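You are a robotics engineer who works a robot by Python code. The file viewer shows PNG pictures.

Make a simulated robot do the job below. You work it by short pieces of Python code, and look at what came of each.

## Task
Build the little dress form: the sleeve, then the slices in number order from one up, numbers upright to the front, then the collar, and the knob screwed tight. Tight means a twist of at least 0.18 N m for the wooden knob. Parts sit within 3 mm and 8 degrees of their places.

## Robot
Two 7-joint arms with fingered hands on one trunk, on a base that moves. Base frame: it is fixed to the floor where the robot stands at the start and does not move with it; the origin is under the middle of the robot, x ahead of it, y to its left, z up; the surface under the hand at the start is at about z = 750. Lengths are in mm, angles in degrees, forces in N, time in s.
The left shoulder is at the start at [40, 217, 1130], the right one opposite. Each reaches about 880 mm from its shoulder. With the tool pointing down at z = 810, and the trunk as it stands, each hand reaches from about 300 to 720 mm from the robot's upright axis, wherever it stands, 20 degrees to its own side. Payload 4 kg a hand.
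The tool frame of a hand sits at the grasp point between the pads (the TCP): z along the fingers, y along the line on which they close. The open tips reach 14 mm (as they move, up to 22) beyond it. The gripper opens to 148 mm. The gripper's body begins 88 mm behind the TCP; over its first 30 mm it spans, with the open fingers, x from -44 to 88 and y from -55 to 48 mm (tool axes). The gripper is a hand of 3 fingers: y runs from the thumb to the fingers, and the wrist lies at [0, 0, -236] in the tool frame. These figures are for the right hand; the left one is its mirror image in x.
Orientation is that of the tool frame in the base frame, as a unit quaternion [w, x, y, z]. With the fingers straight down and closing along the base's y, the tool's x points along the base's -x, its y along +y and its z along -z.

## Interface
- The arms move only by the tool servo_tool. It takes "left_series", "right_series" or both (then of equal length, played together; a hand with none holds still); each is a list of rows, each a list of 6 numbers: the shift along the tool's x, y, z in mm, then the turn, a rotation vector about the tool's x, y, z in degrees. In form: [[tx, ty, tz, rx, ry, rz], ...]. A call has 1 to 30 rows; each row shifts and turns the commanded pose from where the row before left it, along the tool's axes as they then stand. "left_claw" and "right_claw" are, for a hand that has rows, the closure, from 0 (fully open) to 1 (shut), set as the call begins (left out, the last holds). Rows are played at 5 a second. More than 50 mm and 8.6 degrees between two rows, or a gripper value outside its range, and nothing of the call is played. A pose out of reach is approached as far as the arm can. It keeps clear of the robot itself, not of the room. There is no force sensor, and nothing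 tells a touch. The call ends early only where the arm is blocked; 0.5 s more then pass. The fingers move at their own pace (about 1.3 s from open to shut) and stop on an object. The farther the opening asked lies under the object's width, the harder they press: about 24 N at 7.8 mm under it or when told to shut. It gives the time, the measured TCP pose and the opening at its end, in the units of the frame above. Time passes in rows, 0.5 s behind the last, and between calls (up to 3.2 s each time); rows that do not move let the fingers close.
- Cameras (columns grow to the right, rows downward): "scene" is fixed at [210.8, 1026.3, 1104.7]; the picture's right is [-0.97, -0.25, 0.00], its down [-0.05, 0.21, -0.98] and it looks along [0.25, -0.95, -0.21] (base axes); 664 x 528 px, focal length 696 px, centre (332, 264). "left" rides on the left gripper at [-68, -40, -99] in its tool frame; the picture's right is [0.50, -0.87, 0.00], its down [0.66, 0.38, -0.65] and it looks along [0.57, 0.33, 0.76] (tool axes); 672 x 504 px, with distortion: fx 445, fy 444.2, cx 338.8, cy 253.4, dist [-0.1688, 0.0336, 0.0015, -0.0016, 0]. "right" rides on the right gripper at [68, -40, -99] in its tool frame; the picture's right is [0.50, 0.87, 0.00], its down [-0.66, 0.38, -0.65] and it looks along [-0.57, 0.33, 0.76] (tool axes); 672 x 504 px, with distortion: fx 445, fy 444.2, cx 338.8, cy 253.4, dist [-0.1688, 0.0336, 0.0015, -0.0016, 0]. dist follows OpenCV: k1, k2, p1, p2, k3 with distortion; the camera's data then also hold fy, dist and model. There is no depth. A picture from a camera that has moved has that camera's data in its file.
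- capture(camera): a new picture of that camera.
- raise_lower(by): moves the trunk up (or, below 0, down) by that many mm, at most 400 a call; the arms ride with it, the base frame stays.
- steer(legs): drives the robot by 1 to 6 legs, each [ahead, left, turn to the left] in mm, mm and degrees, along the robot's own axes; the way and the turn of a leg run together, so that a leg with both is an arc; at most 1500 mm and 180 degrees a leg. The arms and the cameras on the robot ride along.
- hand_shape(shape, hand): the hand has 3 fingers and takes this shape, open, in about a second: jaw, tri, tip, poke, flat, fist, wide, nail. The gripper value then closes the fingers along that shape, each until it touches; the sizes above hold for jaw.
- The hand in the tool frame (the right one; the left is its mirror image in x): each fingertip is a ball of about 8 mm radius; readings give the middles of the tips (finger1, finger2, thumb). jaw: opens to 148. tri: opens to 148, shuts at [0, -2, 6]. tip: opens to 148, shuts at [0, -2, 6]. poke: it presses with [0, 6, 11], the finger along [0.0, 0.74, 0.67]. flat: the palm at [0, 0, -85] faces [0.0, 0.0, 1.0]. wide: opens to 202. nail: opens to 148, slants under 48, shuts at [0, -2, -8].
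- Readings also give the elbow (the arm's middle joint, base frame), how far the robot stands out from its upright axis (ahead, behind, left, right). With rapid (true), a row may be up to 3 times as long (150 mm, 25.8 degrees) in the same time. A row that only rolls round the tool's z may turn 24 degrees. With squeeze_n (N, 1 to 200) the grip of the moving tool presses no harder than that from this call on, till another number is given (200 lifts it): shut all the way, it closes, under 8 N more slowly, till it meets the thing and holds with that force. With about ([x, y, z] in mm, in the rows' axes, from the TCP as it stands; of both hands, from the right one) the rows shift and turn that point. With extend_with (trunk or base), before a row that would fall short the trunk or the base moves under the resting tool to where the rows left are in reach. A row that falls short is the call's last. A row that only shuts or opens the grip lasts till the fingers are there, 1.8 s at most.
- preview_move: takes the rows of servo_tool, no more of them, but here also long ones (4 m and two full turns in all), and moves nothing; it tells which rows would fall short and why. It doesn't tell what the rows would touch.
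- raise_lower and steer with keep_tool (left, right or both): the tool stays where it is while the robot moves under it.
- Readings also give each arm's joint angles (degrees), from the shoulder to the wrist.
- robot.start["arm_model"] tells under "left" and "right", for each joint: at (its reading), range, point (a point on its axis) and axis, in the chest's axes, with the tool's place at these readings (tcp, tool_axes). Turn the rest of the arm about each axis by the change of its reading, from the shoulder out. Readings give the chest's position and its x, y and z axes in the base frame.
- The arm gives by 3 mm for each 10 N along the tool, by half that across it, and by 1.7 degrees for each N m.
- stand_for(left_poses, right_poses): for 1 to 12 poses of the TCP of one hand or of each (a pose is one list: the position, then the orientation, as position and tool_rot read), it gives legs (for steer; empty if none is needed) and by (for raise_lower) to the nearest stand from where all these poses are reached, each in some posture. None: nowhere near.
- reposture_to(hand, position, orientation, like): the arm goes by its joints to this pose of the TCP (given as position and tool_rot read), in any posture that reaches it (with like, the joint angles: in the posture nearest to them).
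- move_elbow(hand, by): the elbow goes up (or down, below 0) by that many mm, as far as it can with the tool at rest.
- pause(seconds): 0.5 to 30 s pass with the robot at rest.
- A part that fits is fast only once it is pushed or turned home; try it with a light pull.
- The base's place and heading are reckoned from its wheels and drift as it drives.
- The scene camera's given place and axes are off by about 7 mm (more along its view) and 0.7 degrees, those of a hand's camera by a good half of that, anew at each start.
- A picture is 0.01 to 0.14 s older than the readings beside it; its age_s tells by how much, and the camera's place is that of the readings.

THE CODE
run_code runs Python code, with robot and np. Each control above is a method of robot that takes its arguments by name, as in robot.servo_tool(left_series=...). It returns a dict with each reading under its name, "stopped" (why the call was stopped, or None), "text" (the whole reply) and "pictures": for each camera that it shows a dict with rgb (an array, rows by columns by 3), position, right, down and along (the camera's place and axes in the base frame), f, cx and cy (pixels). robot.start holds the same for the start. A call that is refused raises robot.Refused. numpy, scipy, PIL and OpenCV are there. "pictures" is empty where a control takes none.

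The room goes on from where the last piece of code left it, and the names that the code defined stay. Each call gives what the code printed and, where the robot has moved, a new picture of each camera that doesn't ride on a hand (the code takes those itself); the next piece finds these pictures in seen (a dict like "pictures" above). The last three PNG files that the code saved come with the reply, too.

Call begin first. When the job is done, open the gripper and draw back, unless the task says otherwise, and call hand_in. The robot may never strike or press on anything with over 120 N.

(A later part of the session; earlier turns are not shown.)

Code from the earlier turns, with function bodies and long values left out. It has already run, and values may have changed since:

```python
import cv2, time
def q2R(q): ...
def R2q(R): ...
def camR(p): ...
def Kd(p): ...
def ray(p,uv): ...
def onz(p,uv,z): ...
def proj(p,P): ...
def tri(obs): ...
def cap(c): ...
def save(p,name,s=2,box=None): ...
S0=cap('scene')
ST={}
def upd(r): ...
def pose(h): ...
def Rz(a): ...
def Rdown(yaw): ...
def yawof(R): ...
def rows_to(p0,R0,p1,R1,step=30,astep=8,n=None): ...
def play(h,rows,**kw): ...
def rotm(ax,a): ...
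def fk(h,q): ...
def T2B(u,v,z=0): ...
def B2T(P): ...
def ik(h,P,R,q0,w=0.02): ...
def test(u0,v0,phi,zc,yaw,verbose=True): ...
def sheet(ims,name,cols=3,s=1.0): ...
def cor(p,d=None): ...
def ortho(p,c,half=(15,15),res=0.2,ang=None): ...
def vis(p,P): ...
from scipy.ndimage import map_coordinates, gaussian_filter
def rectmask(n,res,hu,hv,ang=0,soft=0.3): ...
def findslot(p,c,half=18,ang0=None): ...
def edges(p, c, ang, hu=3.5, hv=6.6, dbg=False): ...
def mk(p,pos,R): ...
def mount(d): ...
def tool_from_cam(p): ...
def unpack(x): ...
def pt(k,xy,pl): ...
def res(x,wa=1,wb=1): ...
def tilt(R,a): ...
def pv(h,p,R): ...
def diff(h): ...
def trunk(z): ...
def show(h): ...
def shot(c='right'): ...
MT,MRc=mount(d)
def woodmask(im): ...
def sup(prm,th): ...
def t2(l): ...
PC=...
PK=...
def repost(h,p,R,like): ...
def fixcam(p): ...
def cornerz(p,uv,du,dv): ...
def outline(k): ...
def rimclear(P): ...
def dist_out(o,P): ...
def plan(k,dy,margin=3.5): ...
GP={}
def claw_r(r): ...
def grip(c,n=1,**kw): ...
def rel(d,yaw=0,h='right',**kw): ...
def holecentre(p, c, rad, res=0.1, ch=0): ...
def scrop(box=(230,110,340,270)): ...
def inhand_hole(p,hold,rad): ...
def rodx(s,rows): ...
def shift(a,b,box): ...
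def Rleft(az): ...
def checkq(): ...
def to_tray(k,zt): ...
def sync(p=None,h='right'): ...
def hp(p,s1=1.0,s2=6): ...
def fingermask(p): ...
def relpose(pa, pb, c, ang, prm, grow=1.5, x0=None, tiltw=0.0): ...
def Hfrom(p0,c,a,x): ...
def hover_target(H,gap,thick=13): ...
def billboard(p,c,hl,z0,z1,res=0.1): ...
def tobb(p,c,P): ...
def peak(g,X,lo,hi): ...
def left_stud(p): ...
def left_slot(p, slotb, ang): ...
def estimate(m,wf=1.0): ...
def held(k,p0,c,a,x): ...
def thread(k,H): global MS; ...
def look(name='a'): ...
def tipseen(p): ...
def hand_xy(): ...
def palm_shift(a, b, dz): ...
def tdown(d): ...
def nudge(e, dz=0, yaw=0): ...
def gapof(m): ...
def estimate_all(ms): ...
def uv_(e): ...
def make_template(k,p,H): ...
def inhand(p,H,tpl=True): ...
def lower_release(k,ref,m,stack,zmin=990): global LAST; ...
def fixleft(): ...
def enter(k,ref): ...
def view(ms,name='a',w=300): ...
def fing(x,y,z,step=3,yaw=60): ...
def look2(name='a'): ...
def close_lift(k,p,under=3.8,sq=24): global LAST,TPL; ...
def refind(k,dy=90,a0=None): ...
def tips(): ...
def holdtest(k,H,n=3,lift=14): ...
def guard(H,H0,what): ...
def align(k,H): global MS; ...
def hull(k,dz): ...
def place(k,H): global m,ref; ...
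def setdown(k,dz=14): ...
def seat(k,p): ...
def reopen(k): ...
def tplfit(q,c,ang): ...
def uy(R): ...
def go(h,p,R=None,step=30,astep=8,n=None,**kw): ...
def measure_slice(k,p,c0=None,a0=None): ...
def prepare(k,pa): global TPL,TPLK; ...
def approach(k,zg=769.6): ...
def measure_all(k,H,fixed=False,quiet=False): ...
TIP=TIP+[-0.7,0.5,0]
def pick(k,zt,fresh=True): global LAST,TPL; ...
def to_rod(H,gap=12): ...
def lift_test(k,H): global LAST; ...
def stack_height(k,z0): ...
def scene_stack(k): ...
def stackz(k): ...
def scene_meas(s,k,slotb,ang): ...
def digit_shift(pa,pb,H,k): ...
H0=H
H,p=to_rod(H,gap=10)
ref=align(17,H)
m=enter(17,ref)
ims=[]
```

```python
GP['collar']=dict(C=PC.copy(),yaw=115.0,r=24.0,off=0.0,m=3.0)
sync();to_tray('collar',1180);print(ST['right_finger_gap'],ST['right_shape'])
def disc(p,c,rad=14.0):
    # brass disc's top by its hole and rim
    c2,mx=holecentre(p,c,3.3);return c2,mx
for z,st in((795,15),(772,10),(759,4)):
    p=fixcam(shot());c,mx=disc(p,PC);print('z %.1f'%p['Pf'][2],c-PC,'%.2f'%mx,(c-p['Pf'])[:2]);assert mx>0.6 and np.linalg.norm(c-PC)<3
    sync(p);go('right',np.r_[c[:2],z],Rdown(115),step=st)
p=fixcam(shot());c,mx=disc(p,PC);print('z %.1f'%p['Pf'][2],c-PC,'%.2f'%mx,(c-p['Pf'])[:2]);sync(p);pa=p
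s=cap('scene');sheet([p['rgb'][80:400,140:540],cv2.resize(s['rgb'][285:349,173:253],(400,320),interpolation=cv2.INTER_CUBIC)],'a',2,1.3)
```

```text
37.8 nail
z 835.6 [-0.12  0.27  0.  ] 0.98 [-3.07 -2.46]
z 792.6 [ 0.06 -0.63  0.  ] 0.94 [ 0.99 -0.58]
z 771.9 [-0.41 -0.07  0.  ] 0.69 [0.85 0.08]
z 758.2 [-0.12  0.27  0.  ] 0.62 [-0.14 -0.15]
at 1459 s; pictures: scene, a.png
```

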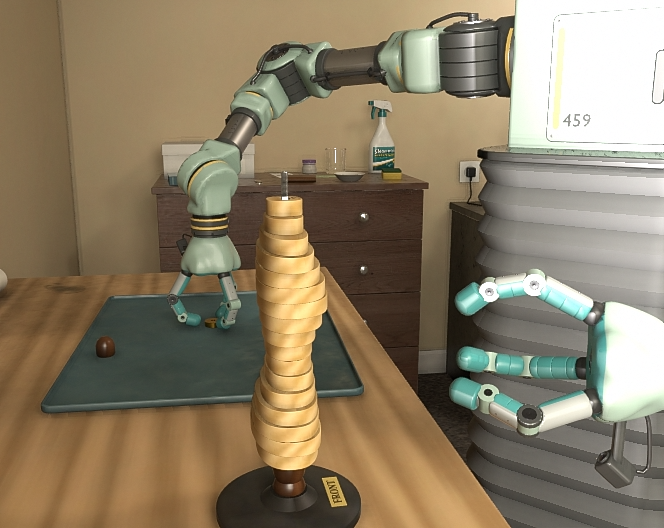

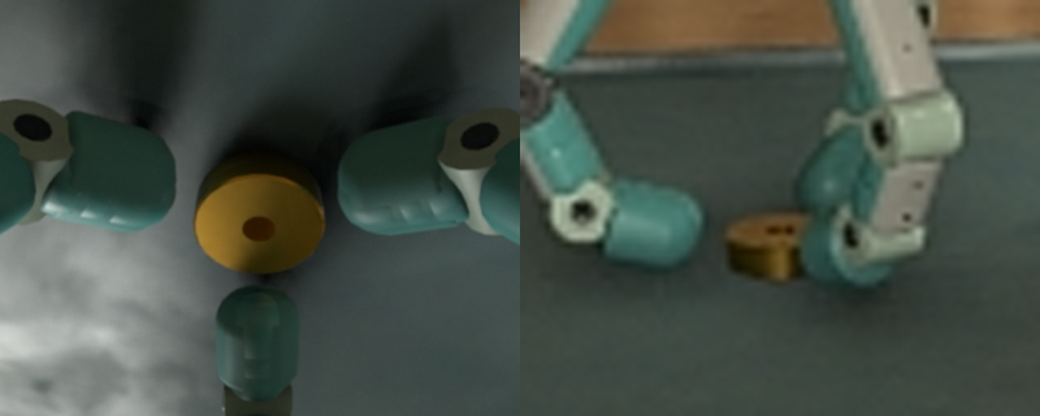

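```python
def hole_px(p,guess,rad_px=(11,9)):
    # centre of the collar's hole in pixels, by its closed edge
    g=np.log(p['rgb'][...,0].astype(float)+10);g=gaussian_filter(g,0.8);th=np.linspace(0,2*np.pi,48,endpoint=False);best=None
    for sc in (0.9,1.0,1.1,1.2):
        def score(c):
            a=map_coordinates(g,[c[1]+(rad_px[1]*sc+1.5)*np.sin(th),c[0]+(rad_px[0]*sc+1.5)*np.cos(th)],order=1);b=map_coordinates(g,[c[1]+(rad_px[1]*sc-1.5)*np.sin(th),c[0]+(rad_px[0]*sc-1.5)*np.cos(th)],order=1)
            return np.clip(a-b,-0.3,0.3).mean()
        cs=[(score(np.array(guess)+[dx,dy]),np.array(guess)+[dx,dy]) for dx in np.arange(-14,14.1,2) for dy in np.arange(-14,14.1,2)];c=max(cs,key=lambda t:t[0])[1]
        cs=[(score(c+[dx,dy]),c+[dx,dy]) for dx in np.arange(-2,2.1,0.25) for dy in np.arange(-2,2.1,0.25)];b=max(cs,key=lambda t:t[0])
        if best is None or b[0]>best[0]: best=(b[0],b[1],sc)
    return best[1],best[0],best[2]
uv0,sc,s_=hole_px(pa,proj(pa,PC),(12,9.3));print(uv0,sc,s_);uvp=uv0
for i in range(5):
    rel([0,0,-1.3],n=2);p=fixcam(shot());uv,sc,s_=hole_px(p,uvp,(12,9.3));print('z %.1f'%p['Pf'][2],uv,'drop ~%.1f'%((uv-uvp)[1]/2.4));d=(uv-uvp)[1]/2.4;uvp=uv
    if d<0.5 and p['Pf'][2]<757: break
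pa=p;HC=pa['Rf'].T@(onz(pa,uvp,PC[2])-pa['Pf']);print(HC)
grip(1.0,squeeze_n=5);grip(1.0,n=6);p1=fixcam(shot());uv1,sc,s_=hole_px(p1,uvp,(12,9.3));print(uv1,sc,s_,tips(),ST['right_finger_gap'])
rel([0,0,16],step=8);p2=fixcam(shot());uv2,sc,s_=hole_px(p2,uv1,(12,9.3));print(uv2,sc,s_,tips())
s=cap('scene');sheet([p1['rgb'][80:400,140:540],p2['rgb'][80:400,140:540],cv2.resize(s['rgb'][280:344,173:253],(400,320),interpolation=cv2.INTER_CUBIC)],'a',3,1.2)
```

```text
[337.61 255.19] 0.24499360139821333 1.1
z 757.9 [338.36 256.94] drop ~0.7
z 756.4 [339.86 261.19] drop ~1.8
z 755.6 [341.86 263.19] drop ~0.8
z 754.3 [343.86 266.44] drop ~1.4
z 753.8 [340.86 267.44] drop ~0.4
[-0.03  0.9  -8.63]
[335.86 268.19] 0.2506564089097609 1.1 r [19.8 19.3 19.6] az [ 1.4 -0.6  0.9] z [-8.6 -9.5 -9.4] 25.2
[336.36 268.19] 0.3 1.0 r [18.8 19.3 19.6] az [-3.8 -0.6  0.9] z [-8.5 -9.5 -9.4]
at 1469 s; pictures: scene, a.png
```

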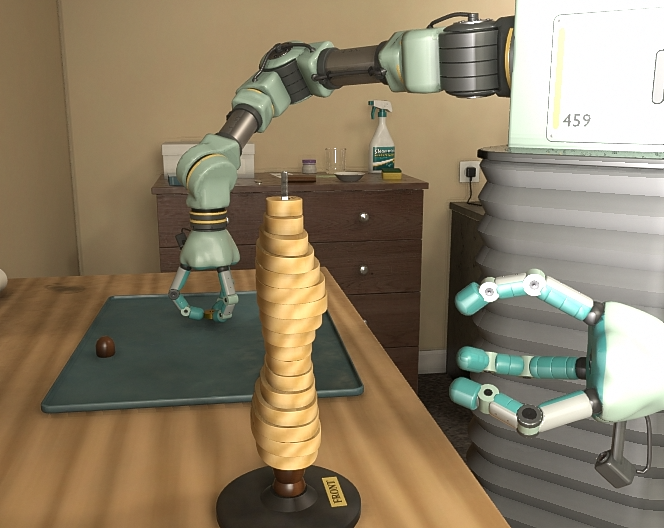

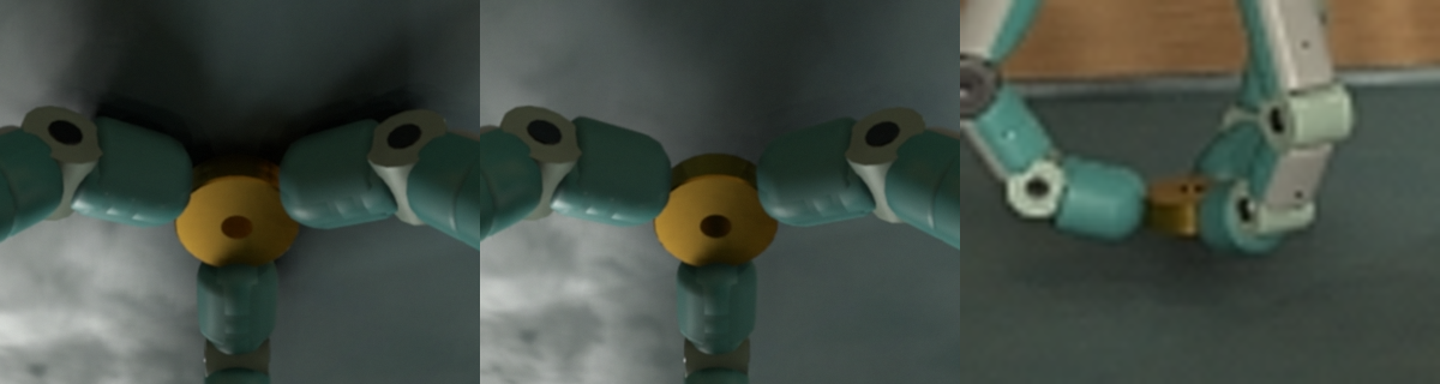

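```python
sync(p2)
for j in range(4): nudge(np.array([1,-1])*(-1)**j*1.0)
p=fixcam(shot());uv,sc,s_=hole_px(p,uv2,(12,9.3));print(uv,sc);assert np.linalg.norm(uv-uv2)<2.5
def hole_tool(p,uv,zt=-8.6):
    q=mk(p,MT,MRc);return onz(q,uv,zt)
HC=hole_tool(p,uv);print(HC)
rel([0,0,30],step=10);go('right',T2B(630,-278,900),step=25);go('right',T2B(630,-278,965),step=25)
q=ST['right_joint angles']
if q[0]<75 and q[1]>92: upd(robot.move_elbow(hand='right',by=-50))
trunk(1325);sync();R=Rdown(60);tg=TIP+[0,0,9+26]-R@HC
assert pv('right',np.r_[tg[:2],1115],R).startswith('every')
go('right',T2B(590,130,1118),R,step=30);p=fixcam(shot());sync(p);go('right',np.r_[tg[:2],1105],R,step=25)
p=fixcam(shot());sync(p);go('right',tg,R,step=8);fixleft()
p=fixcam(shot());uv,sc,s_=hole_px(p,uv,(12,9.3));print(uv,sc,tg-p['Pf'],tips())
pl_=cap('left');s=cap('scene')
imL,L,Z,n,d=billboard(pl_,TIP,25,-15,45);imR,L2,Z2,n2,d2=billboard(p,TIP,25,-15,45)
sheet([imL.astype(np.uint8),imR.astype(np.uint8),cv2.resize(s['rgb'][110:206,245:325],(501,601),interpolation=cv2.INTER_CUBIC)],'a',3,0.9);print(n,n2)
```

```text
[336.36 266.19] 0.3
[-0.27 -0.35 -8.6 ]
[335.36 265.94] 0.3 [-0.45  1.07  0.18] r [19.7 19.1 19.9] az [ 2.2 -0.5  0.9] z [-8.  -7.7 -9.6]
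[-0.02 -1.    0.  ] [ 1.   -0.01  0.  ]
at 1489 s; pictures: scene, a.png
```

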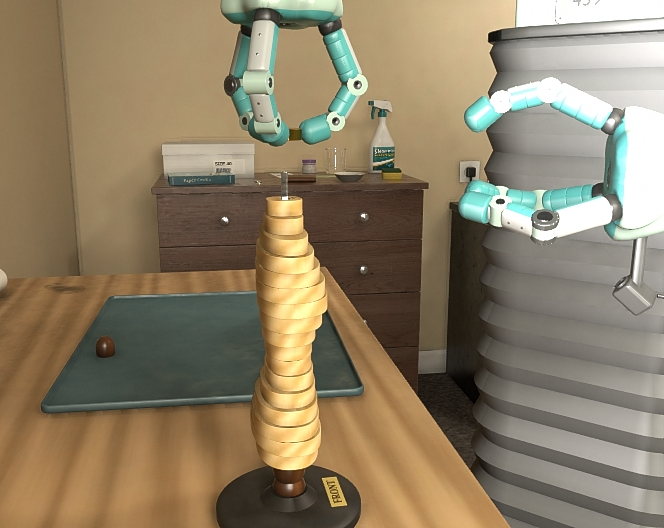

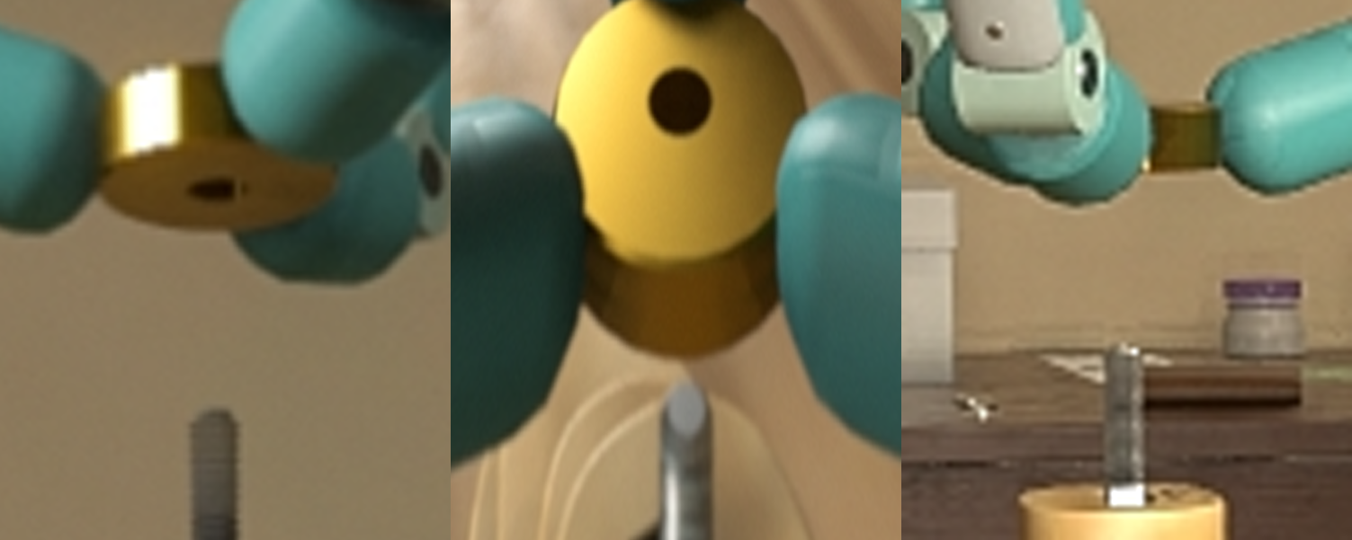

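```python
def two_views(name='a',z1=45,z0=-15):
    p=fixcam(shot());pl_=cap('left')
    imL,L,Z,n,d=billboard(pl_,TIP,20,z0,z1);imR,L2,Z2,n2,d2=billboard(p,TIP,20,z0,z1)
    out=[]
    for im in (imL,imR):
        pr=im[(Z<-5)&(Z>-9)][...,0].mean(0);g=np.gradient(gaussian_filter(pr,2.5));t=np.interp(L-2.8,L,-g)+np.interp(L+2.8,L,g);l0=L[np.argmax(t*(abs(L)<8))]
        a,_=peak(-g,L,l0-3.8,l0-2);c,_=peak(g,L,l0+2,l0+3.8);l=(a+c)/2;out.append(l)
        x=int(round((l+20)*10));im[::6,x]=(255,0,0)
    return p,pl_,out,[imL.clip(0,255).astype(np.uint8),imR.clip(0,255).astype(np.uint8)]
sync(p);nudge([0.65,0.4],0)
p,pl_,ls,ims=two_views();uv,sc,s_=hole_px(p,uv,(12,9.3));print(ls,'hole in right view',tobb(p,TIP,p['position']+100*ray(p,uv)[0]))
sheet(ims,'a',2,1)
```

```text
[np.float64(-1.22070974075217), np.float64(2.246358711952485)] hole in right view [[ 2.32 35.47]]
at 1491 s; pictures: scene, a.png
```

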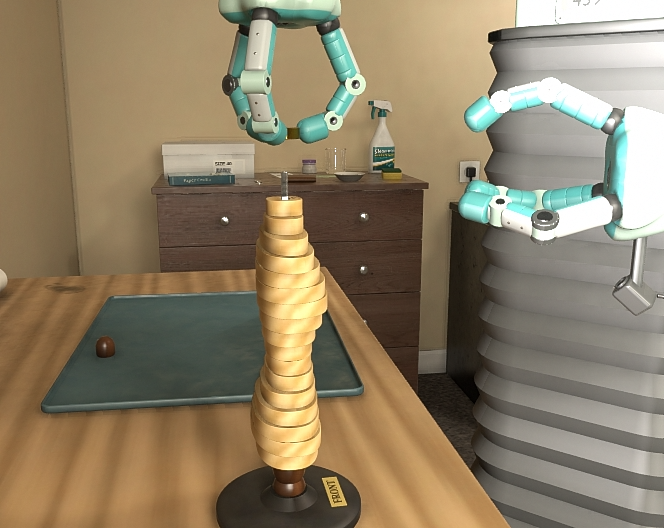

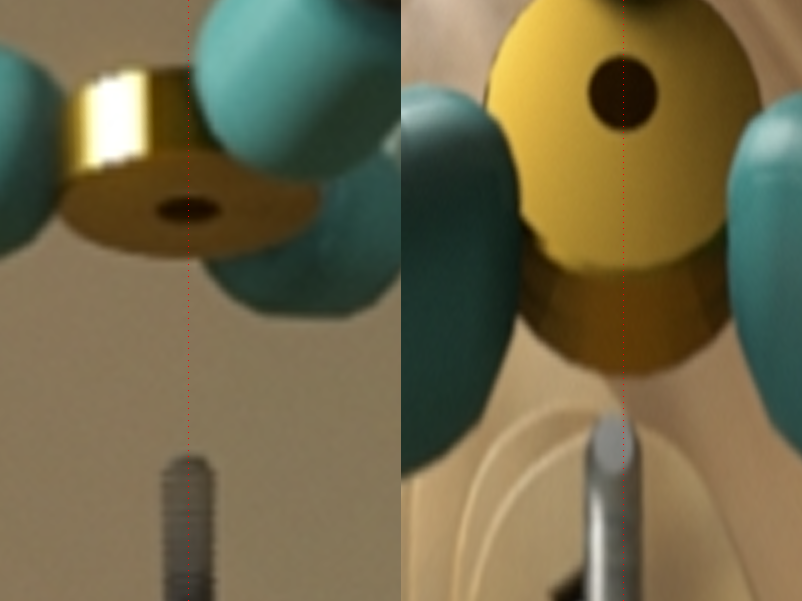

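```python
def face_lat(p):
    im,L,Z,n,d=billboard(p,TIP,10,-8,8);b=im[...,2]/(im[...,0]+5)*np.clip(im[...,2]/120,0,1)
    ll,zz=np.meshgrid(np.arange(-32,33)*0.1,np.arange(-45,46)*0.1);t=(1/(1+np.exp((np.hypot(ll/2.1,zz/3.2)-1)/0.1))).astype(np.float32)
    m=cv2.matchTemplate(b.astype(np.float32),t,cv2.TM_CCOEFF_NORMED);_,mx,_,loc=cv2.minMaxLoc(m);return L[loc[0]+32],Z[loc[1]+45],mx
def left_hole(pl_,zexp):
    im,L,Z,n,d=billboard(pl_,TIP,20,-15,45);ll,zz=np.meshgrid(np.arange(-50,51)*0.1,np.arange(-22,23)*0.1)
    t=(1-1/(1+np.exp((np.hypot(ll/3.3,zz/1.2)-1)/0.15))).astype(np.float32);m=cv2.matchTemplate(im[...,0].astype(np.float32),t,cv2.TM_CCOEFF_NORMED)
    m=m*(abs(L[50:-50])<7)[None]*(abs(Z[22:-22]-zexp)<6)[:,None];_,mx,_,loc=cv2.minMaxLoc(m.astype(np.float32));return L[loc[0]+50],Z[loc[1]+22],mx
def collar_err():
    global uv
    p,pl_,ls,ims=two_views();uv,sc,s_=hole_px(p,uv,(12,9.3));hr=tobb(p,TIP,p['position']+100*ray(p,uv)[0])[0];fl=face_lat(p);hl=left_hole(pl_,25)
    e=np.array([hr[0]-fl[0],-(hl[0]-ls[0])]);print('  err',e,'face %.2f hole %.2f'%(fl[2],hl[2]),'z %.1f'%p['Pf'][2]);return e,p,ims
for i in range(6):
    e,p,ims=collar_err()
    if np.abs(e).max()<0.35: break
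    nudge(-0.6*e,0)
sheet(ims,'a',2,0.8)
```

```text
err [ 1.28 -0.13] face 0.90 hole 0.98 z 1083.6
  err [-0.76 -0.53] face 0.89 hole 0.98 z 1083.9
  err [ 0.31 -0.64] face 0.88 hole 0.88 z 1084.5
  err [-0.02 -0.12] face 0.89 hole 0.98 z 1081.5
at 1497 s; pictures: scene, a.png
```

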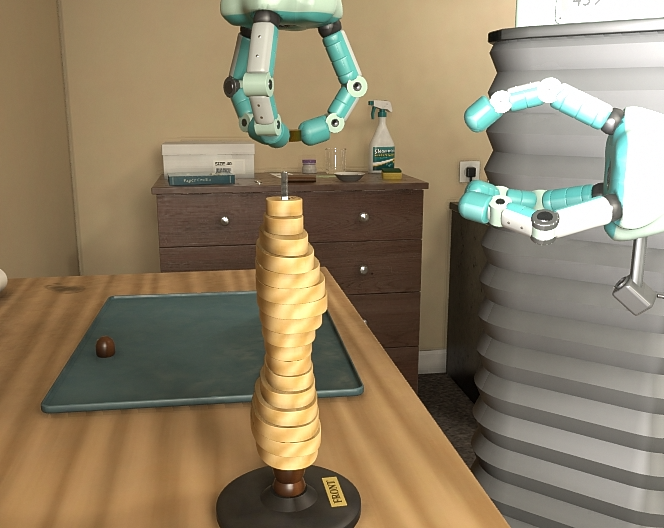

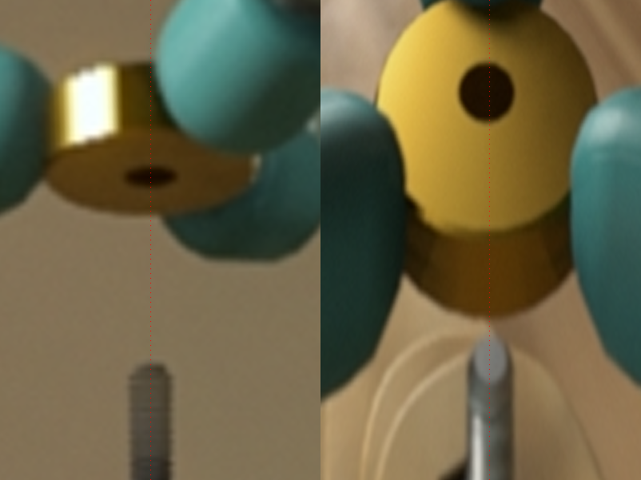

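```python
uvr=uv.copy();sync(p);tdown(21.5);p,pl_,ls,i1=two_views(z1=25);hl=left_hole(pl_,3);print(ls[0],hl,p['Pf'])
assert abs(hl[0]-ls[0])<0.7
tdown(6);p,pl_,ls,i2=two_views(z1=25);uv,sc,s_=hole_px(p,uvr,(12,9.3));print(uv-uvr,sc,p['Pf'],tips())
sheet(i1+i2,'a',4,0.9)
```

```text
-0.0741453458203416 (np.float64(0.20000000000028706), np.float64(2.299999999999393), 0.9636691212654114) [ 390.7   469.82 1060.16]
[-0.75 -0.5 ] 0.3 [ 390.36  470.03 1054.73] r [19.2 19.6 20.2] az [-2.4  1.3  0.3] z [-7.4 -8.1 -7.3]
at 1500 s; pictures: scene, a.png
```

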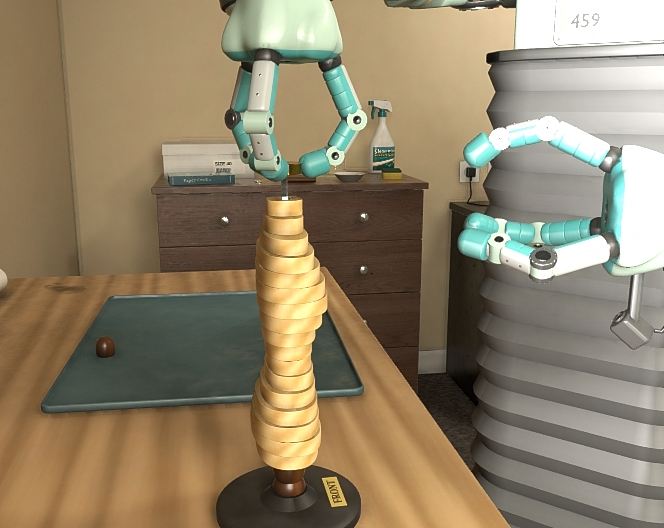

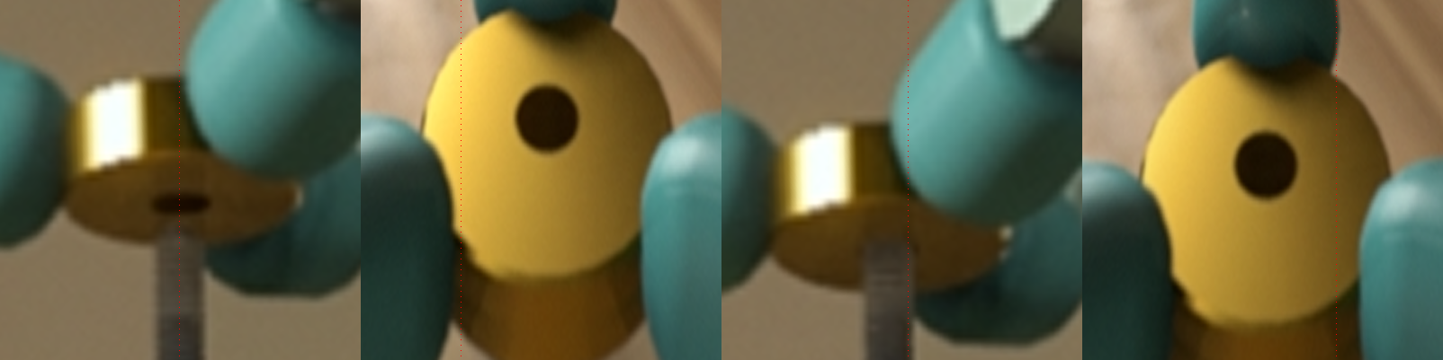

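```python
tdown(7);p=look('a');print(p['Pf'],tips())
tdown(6);p=fixcam(shot());print(p['Pf'],tips());a1=p
grip(1-42/148);upd(robot.pause(seconds=0.5));p=fixcam(shot());sync(p)
trunk(1322);sync();rel([0,0,25],step=10);p=look('b')
```

```text
[ 390.68  470.38 1048.17] r [19.2 20.1 20.2] az [-2.4 -0.5  0.3] z [-7.4 -8.  -7.3]
[ 390.28  468.85 1041.19] r [19.2 20.1 20.2] az [-2.4 -0.5  0.3] z [-7.4 -8.  -7.3]
at 1508 s; pictures: scene, a.png, b.png
```

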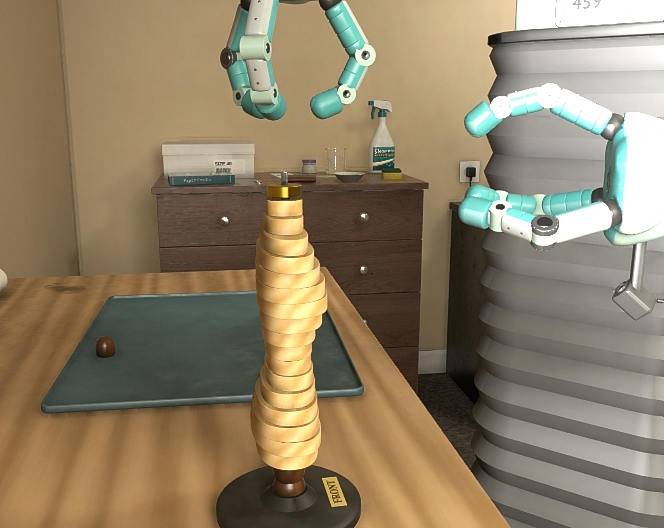

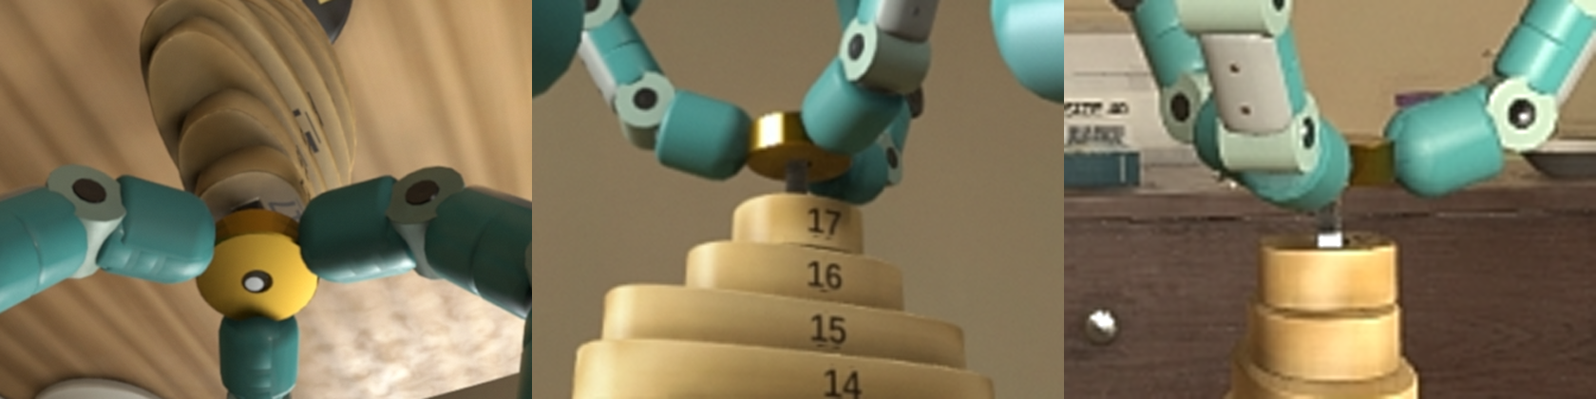

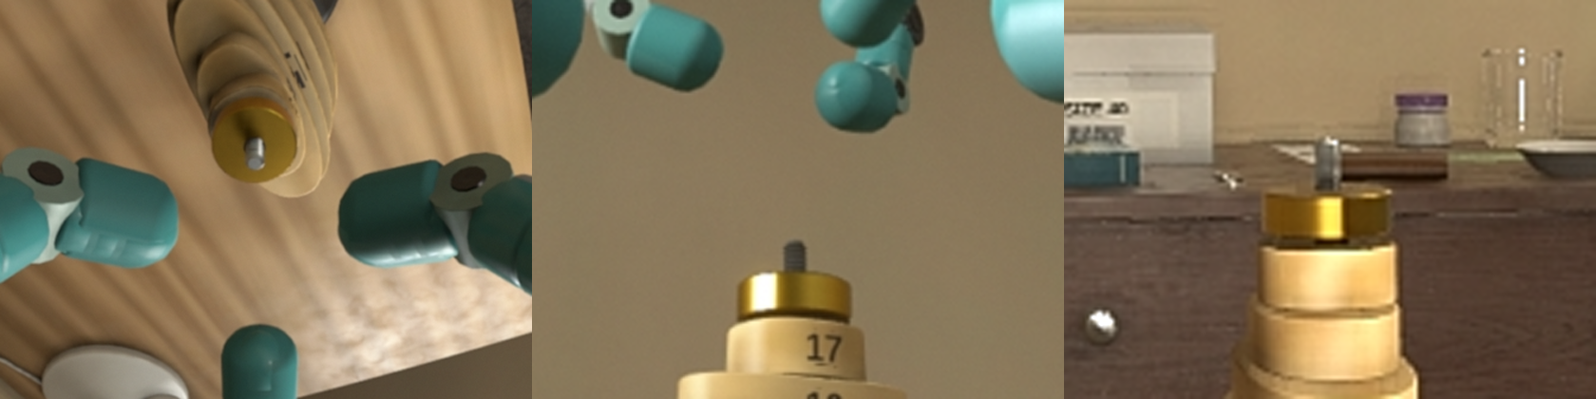

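```python
S_before=cap('scene')
upd(robot.hand_shape(shape='jaw',hand='right'));sync();rel([0,0,15],step=10)
GP['knob']=dict(C=PK.copy(),yaw=115.0,r=22.0,off=0.0,m=6.0)
to_tray('knob',1165);KV=[fixcam(shot())]
for yw,off in((60,(0,0,0)),(175,(0,0,0)),(115,(0,0,-25))):
    go('right',np.r_[PK[:2],835]+off,Rdown(yw),step=15);KV.append(fixcam(shot()))
ims=[]
for p in KV:
    im,L,Z,n,d=billboard(p,np.r_[PK[:2],753.3],22,-22,45,0.15);w=(im[...,0]-im[...,2]>4)&(im[...,0]>im[...,1]*1.12)
    lab=cv2.connectedComponents(cv2.morphologyEx(w.astype(np.uint8),cv2.MORPH_CLOSE,np.ones((15,15))))[1];w=lab==lab[np.argmin(abs(Z-15)),len(L)//2-30]
    wd=w.sum(1);i=np.where(wd>wd.max()-4)[0];cs=np.mean([L[w[j]].mean() for j in i]);print(n,'lat %.2f width %.1f'%(cs,wd.max()*0.15),'z range',Z[wd>5][[0,-1]]);ims.append((255*(im.clip(0,255)/255)**0.6).astype(np.uint8))
sb=billboard(S0,np.r_[PK[:2],753.3],22,-22,45,0.15)[0].clip(0,255).astype(np.uint8)
sheet(ims+[sb],'a',5,0.9)
```

```text
[0.56 0.83 0.  ] lat -0.42 width 26.2 z range [ 42.3  -22.05]
[1. 0. 0.] lat -0.38 width 26.7 z range [ 43.05 -22.05]
[-0.43  0.9   0.  ] lat 0.43 width 26.6 z range [ 42.45 -22.05]
[0.55 0.84 0.  ] lat -0.55 width 25.9 z range [ 39.45 -22.05]
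at 1528 s; pictures: scene, a.png
```

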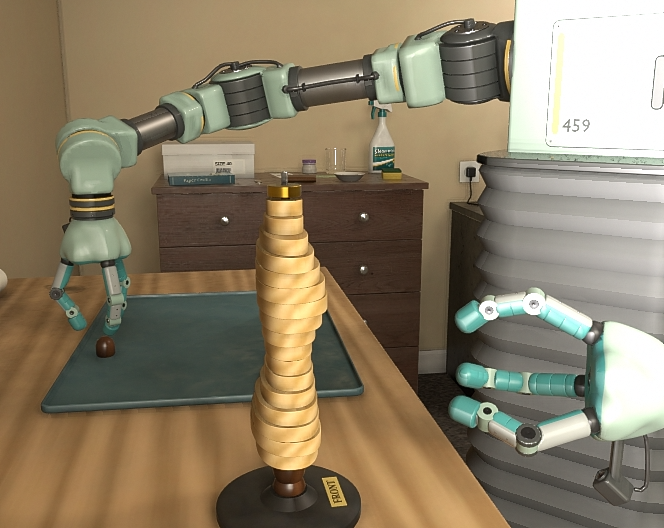

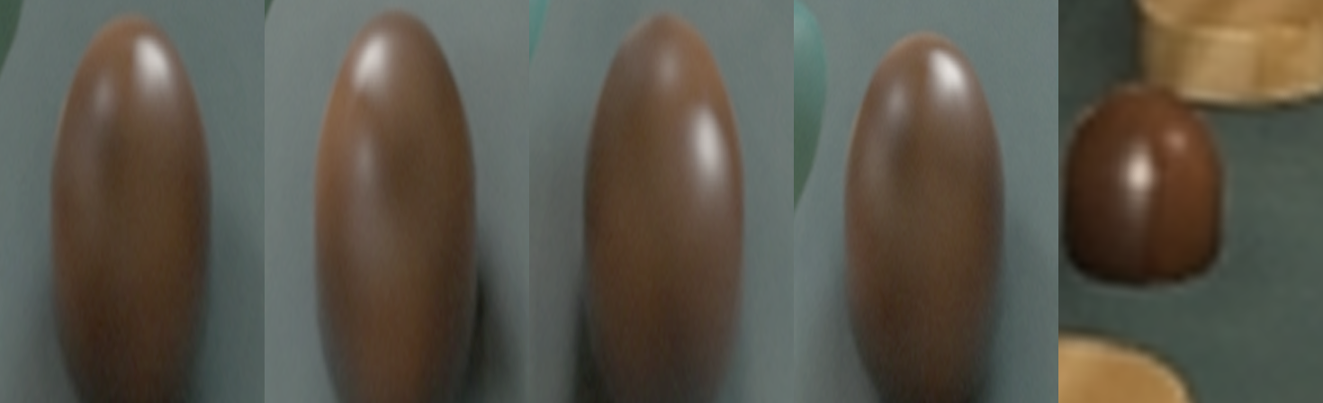

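```python
PK2=PK+[-0.55,0.05,0];p=KV[-1]
for z,st in((790,8),(771,5)):
    sync(p);go('right',np.r_[PK2[:2],z],Rdown(115),step=st);p=fixcam(shot());print(np.r_[PK2[:2],z]-p['Pf'])
e=np.r_[PK2[:2],771]-p['Pf']
if np.linalg.norm(e[:2])>1.0: sync(p);nudge(0.7*e[:2],0);p=fixcam(shot());print(np.r_[PK2[:2],771]-p['Pf'])
pa=p;grip(1.0,squeeze_n=5);grip(1.0,n=5);p1=fixcam(shot());print(tips(),ST['right_finger_gap'])
grip(1.0,n=5,squeeze_n=10);print(tips(),ST['right_finger_gap'])
sync(p1);rel([0,0,16],step=5);p2=fixcam(shot());print(tips(),ST['right_finger_gap']);s=cap('scene')
sheet([q['rgb'][130:390,190:490] for q in (pa,p1,p2)]+[cv2.resize(s['rgb'][305:370,68:143],(300,260),interpolation=cv2.INTER_CUBIC)],'a',4,1.2)
```

```text
[-0.7  -0.09 -0.32]
[1.06 0.39 0.52]
[-0.97 -0.19  0.44]
r [20.3 20.2 19.2] az [-0.5 -1.4  0.9] z [5.7 5.4 5.2] 23.7
r [19.4 18.9 19.2] az [-2.4 -4.2  0.9] z [5.8 4.7 5.2] 23.2
r [19.4 18.4 19.2] az [-2.4 -1.   0.9] z [5.8 5.  5.2] 23.2
at 1539 s; pictures: scene, a.png
```

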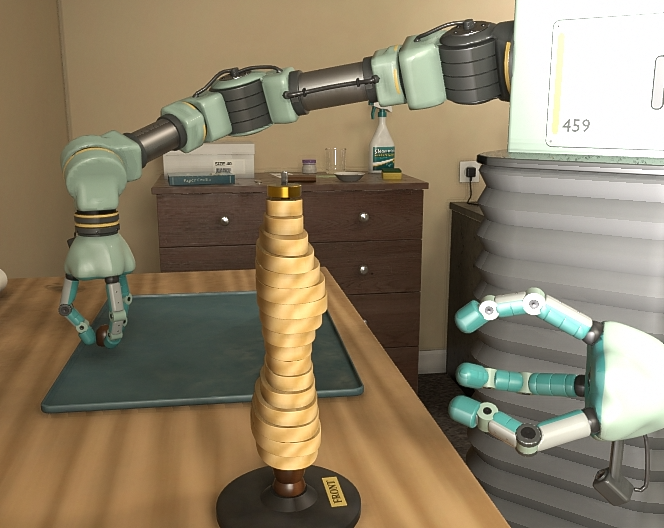

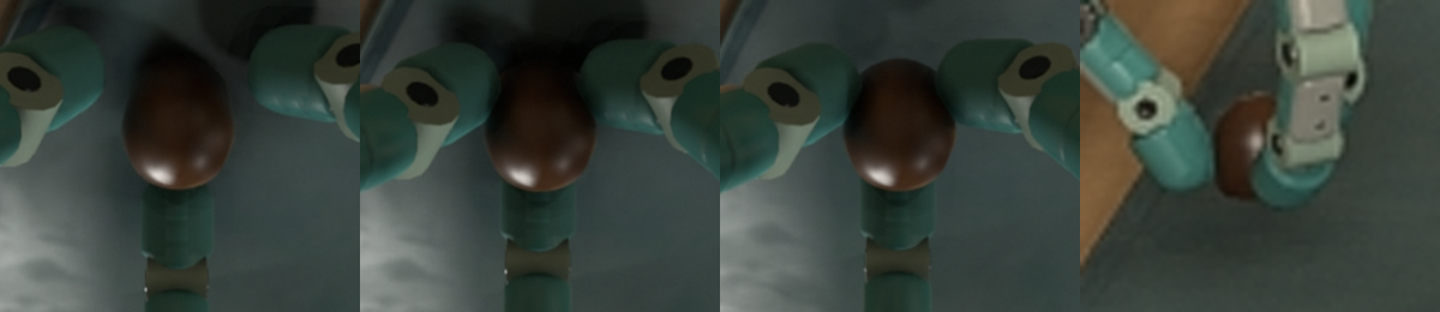

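```python
rel([0,0,30],step=10);go('right',T2B(720,-162,900),step=25);go('right',T2B(630,-162,965),step=25)
q=ST['right_joint angles']
if q[0]<75 and q[1]>92: upd(robot.move_elbow(hand='right',by=-50))
trunk(1325);sync();R=Rdown(240);KB=17.3;tg=TIP+[0,0,KB+22]
assert pv('right',np.r_[tg[:2],1120],R).startswith('every')
go('right',T2B(590,130,1120),R,step=30);p=fixcam(shot());sync(p);go('right',np.r_[tg[:2],1112],R,step=25)
p=fixcam(shot());sync(p);go('right',tg,R,step=8);fixleft()
p,pl_,ls,ims=two_views(z1=55);print(tg-p['Pf'],tips(),ls,face_lat(p),left_hole(pl_,22));show('right')
s=cap('scene');sheet(ims+[cv2.resize(s['rgb'][105:203,257:313],(401,701),interpolation=cv2.INTER_CUBIC)],'a',3,0.9)
```

```text
[ 0.93 -0.02 -1.21] r [18.8 17.9 17.6] az [-1.   2.4  0.7] z [5.5 4.8 5. ] [np.float64(-0.5632627330939457), np.float64(4.056093545653067)] (np.float64(0.39999999999996305), np.float64(-3.499999999999959), 0.5327911972999573) (np.float64(-0.8999999999997286), np.float64(23.19999999999969), 0.9510180354118347)
right T [ 546.3  270.3 1097.1] yaw -120.2 dif [-1.6  -1.12  1.01  0.    0.   -0.16] gap 23.5 q [  91   24  -91   77 -124  109  -63] chest z 1330.1
at 1555 s; pictures: scene, a.png
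```

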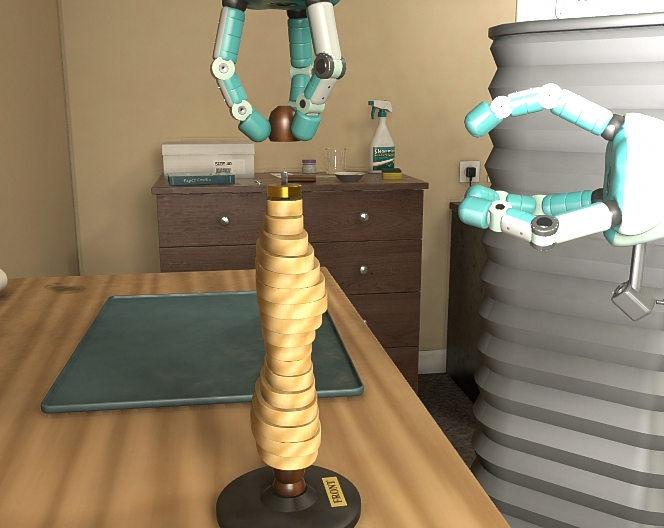

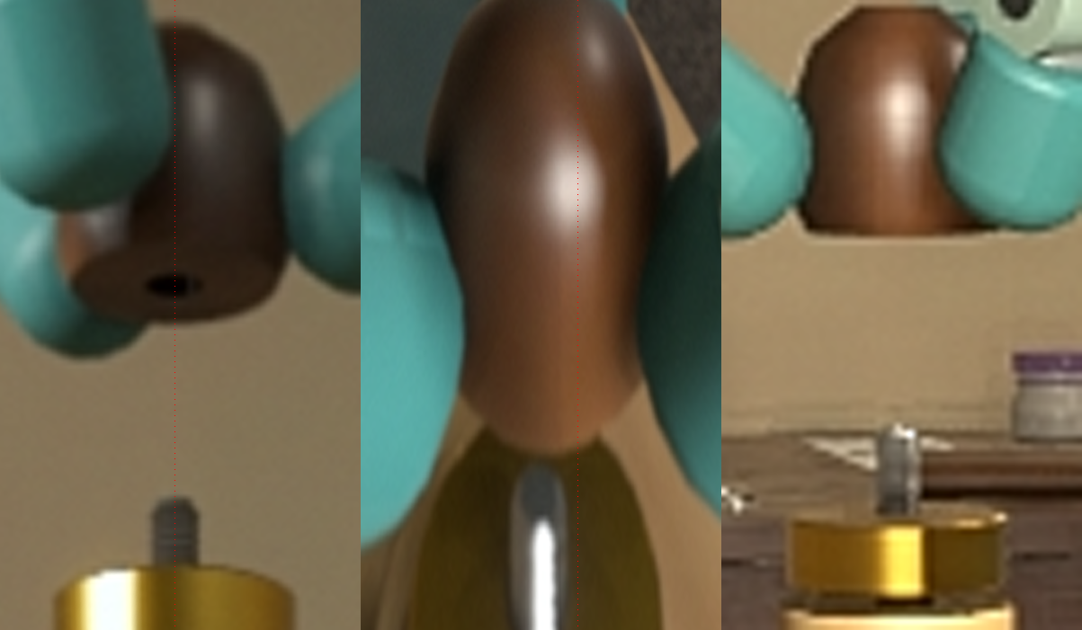

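```python
n_=billboard(p,TIP,20,-15,55)[3];kb_px=proj(p,TIP+n_*((549.0/0.9-401)/10-20)+[0,0,22])
def stud_lat_right(p):
    im,L,Z,n,d=billboard(p,TIP,12,-10,4);b=(im[...,2]/(im[...,0]+8))[(Z<-1)&(Z>-6)].mean(0);g=np.gradient(gaussian_filter(b,2.5))
    t=np.interp(L-2.9,L,g)+np.interp(L+2.9,L,-g);l0=L[np.argmax(t*(abs(L)<7))];a,_=peak(g,L,l0-3.8,l0-2);c,_=peak(-g,L,l0+2,l0+3.8);return (a+c)/2,c-a,n
def stud_lat_left(pl_):
    im,L,Z,n,d=billboard(pl_,TIP,12,-10,4);pr=im[(Z<-2.5)&(Z>-5.5)][...,0].mean(0);g=np.gradient(gaussian_filter(pr,2.5))
    t=np.interp(L-2.6,L,-g)+np.interp(L+2.6,L,g);l0=L[np.argmax(t*(abs(L)<7))];a,_=peak(-g,L,l0-3.6,l0-1.8);c,_=peak(g,L,l0+1.8,l0+3.6);return (a+c)/2,c-a,n
def knob_err():
    p,pl_,ls,ims=two_views(z1=45);sr,wr,nr=stud_lat_right(p);sl,wl,nl=stud_lat_left(pl_);hl=left_hole(pl_,22)
    er=tobb(p,TIP,p['position']+100*ray(p,kb_px)[0])[0,0]-sr;el=hl[0]+0.2-sl;e=(er*nr+el*nl)[:2]
    print('  err',e,'widths %.1f %.1f hole %.2f z %.1f'%(wr,wl,hl[2],hl[1]));return e,p,ims
sync(p)
for i in range(7):
    e,p,ims=knob_err()
    if np.abs(e).max()<0.3: break
    nudge(-0.6*e,0)
sheet(ims,'a',2,0.8)
```

```text
err [-1.18 -0.01] widths 6.4 5.2 hole 0.97 z 23.4
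  err [-0.7   0.91] widths 6.3 5.2 hole 0.96 z 22.7
  err [ 0.35 -0.32] widths 6.4 5.2 hole 0.97 z 22.1
  err [-1.24  0.91] widths 6.3 5.2 hole 0.97 z 23.0
  err [0.1  1.09] widths 6.4 5.2 hole 0.97 z 23.7
  err [-0.81  0.3 ] widths 6.4 5.2 hole 0.93 z 23.6
  err [ 0.82 -0.82] widths 6.2 5.2 hole 0.97 z 23.0
at 1567 s; pictures: scene, a.png
```

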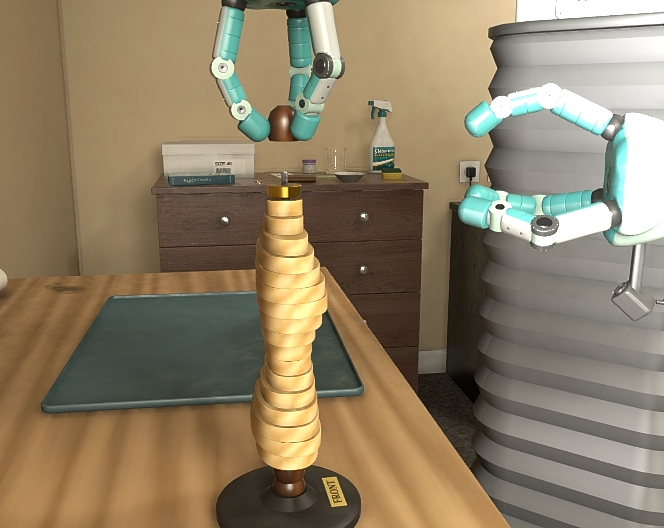

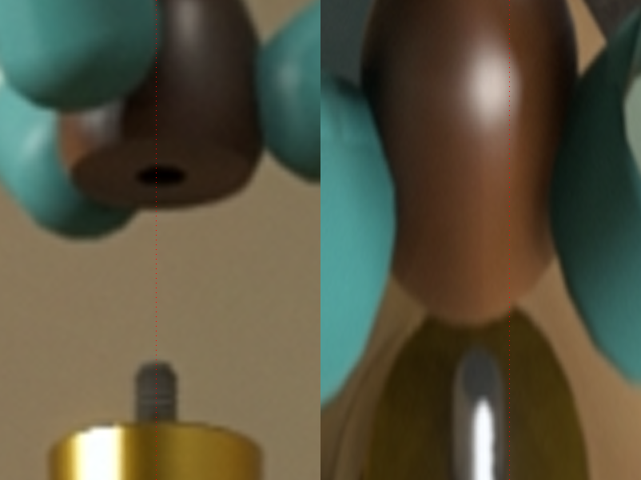

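```python
for i in range(18):
    e,p,ims=knob_err()
    if np.linalg.norm(e)<0.45: break
    nudge(-0.3*e,0)
assert np.linalg.norm(e)<0.45
pl_=cap('left');hl=left_hole(pl_,22);im,L,Z,n,d=billboard(pl_,TIP,12,-10,6);sl=stud_lat_left(pl_)[0];pr=im[:,abs(L-sl)<1.2][...,0].mean(1);zt,_=peak(-np.gradient(gaussian_filter(pr,3)),Z,-5,5)
gap=hl[1]-(zt-0.4);print('gap',gap,p['Pf']);ZTOUCH=p['Pf'][2]-gap
sync(p);tdown(gap-2);p,pl_,ls,i1=two_views(z1=30);print(stud_lat_left(pl_)[0],left_hole(pl_,2),p['Pf']);sheet(i1,'a',2,0.8)
```

```text
err [-0.77 -0.09] widths 6.5 5.2 hole 0.97 z 23.1
  err [-0.85  1.41] widths 6.4 5.2 hole 0.95 z 23.1
  err [0.07 0.09] widths 6.4 5.2 hole 0.97 z 22.3
gap 23.102302168667933 [ 391.99  470.26 1097.24]
-0.8446695019500944 (np.float64(-0.99999999999973), np.float64(1.6999999999993847), 0.9684005975723267) [ 391.75  470.84 1076.5 ]
at 1573 s; pictures: scene, a.png
```

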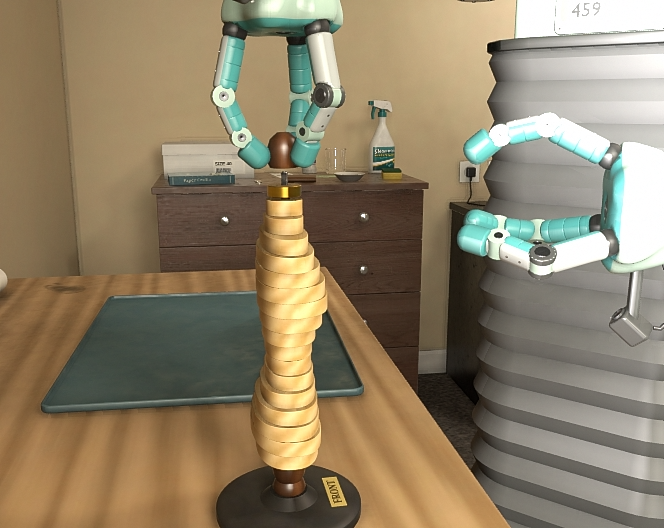

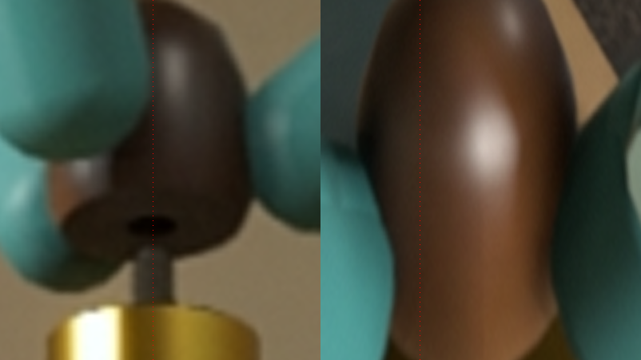

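```python
def knob_z(s=None):
    s=s or cap('scene');im,L,Z,n,d=billboard(s,TIP,32,-30,38);Lr=L+6.2;Zr=Z+2.9
    R_,G_,B_=im[...,0],im[...,1],im[...,2]
    pr=G_[:,abs(Lr+1)<2.5].mean(1);g=np.gradient(gaussian_filter(pr,2.5));zt,st=peak(-g,Zr,14,34)
    rb=((R_-G_)/(R_+G_+10))[:,abs(Lr)<2].mean(1);zb,sb=peak(-np.gradient(gaussian_filter(rb,2.5)),Zr,-13,6)
    return zt,zb,im.clip(0,255).astype(np.uint8)[::2,::2][:,:260]
ims=[];zt,zb,im=knob_z();print('top %.2f bottom %.2f'%(zt,zb));ims.append(im);zprev=zt
for i in range(5):
    tdown(1.5 if i else 2.5);p=fixcam(shot());zt,zb,im=knob_z();print('z %.1f top %.2f bottom %.2f'%(p['Pf'][2],zt,zb),tips());ims.append(im)
    if zprev-zt<0.7: break
    zprev=zt
sheet(ims,'a',6,1)
```

```text
top 34.29 bottom 4.41
z 1073.9 top 31.90 bottom 1.99 r [18.9 18.8 18.4] az [-4.  -1.5  0.6] z [6.  4.4 5.4]
z 1072.4 top 30.28 bottom -0.93 r [18.9 18.6 19.2] az [-4.  -0.  -1.5] z [6.  5.5 5. ]
z 1071.2 top 28.63 bottom -11.13 r [20.2 18.6 19.2] az [-0.3 -0.  -1.5] z [6.9 5.5 5. ]
z 1070.0 top 26.83 bottom -11.14 r [20.2 18.7 17.6] az [-0.3  0.8  0.3] z [6.9 5.8 5.6]
z 1068.2 top 25.35 bottom -11.14 r [20.2 19.2 17.6] az [-0.3 -2.   0.3] z [6.9 5.7 5.6]
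at 1579 s; pictures: scene, a.png
```

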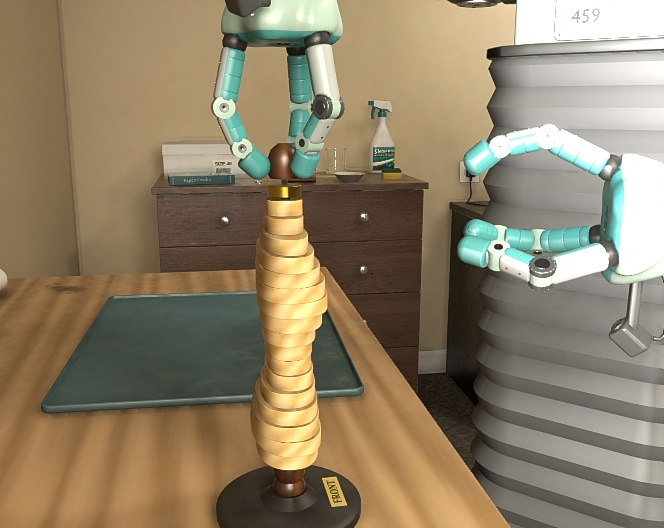

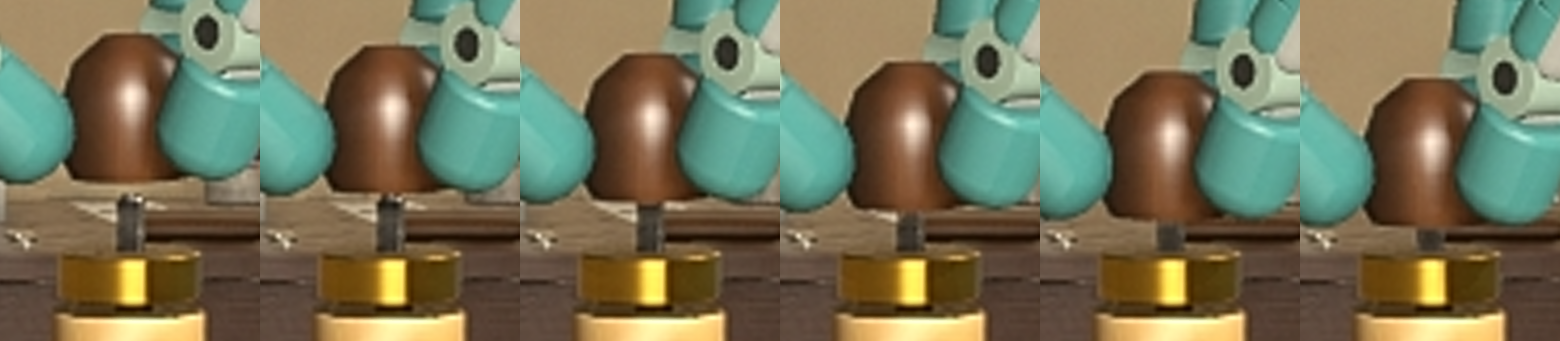

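```python
ims=[]
for i in range(4):
    tdown(1.2);p=fixcam(shot());zt,zb,im=knob_z();print('z %.1f top %.2f'%(p['Pf'][2],zt),tips());ims.append(im)
    if zprev-zt<0.6: break
    zprev=zt
sheet(ims,'a',4,1)
```

```text
z 1065.6 top 23.18 r [19.2 18.1 19.6] az [-3.4 -1.2  1.2] z [6.5 5.9 4.7]
z 1065.4 top 23.19 r [19.2 18.3 19.6] az [-3.4  2.   1.2] z [6.5 5.  4.7]
at 1581 s; pictures: scene, a.png
```

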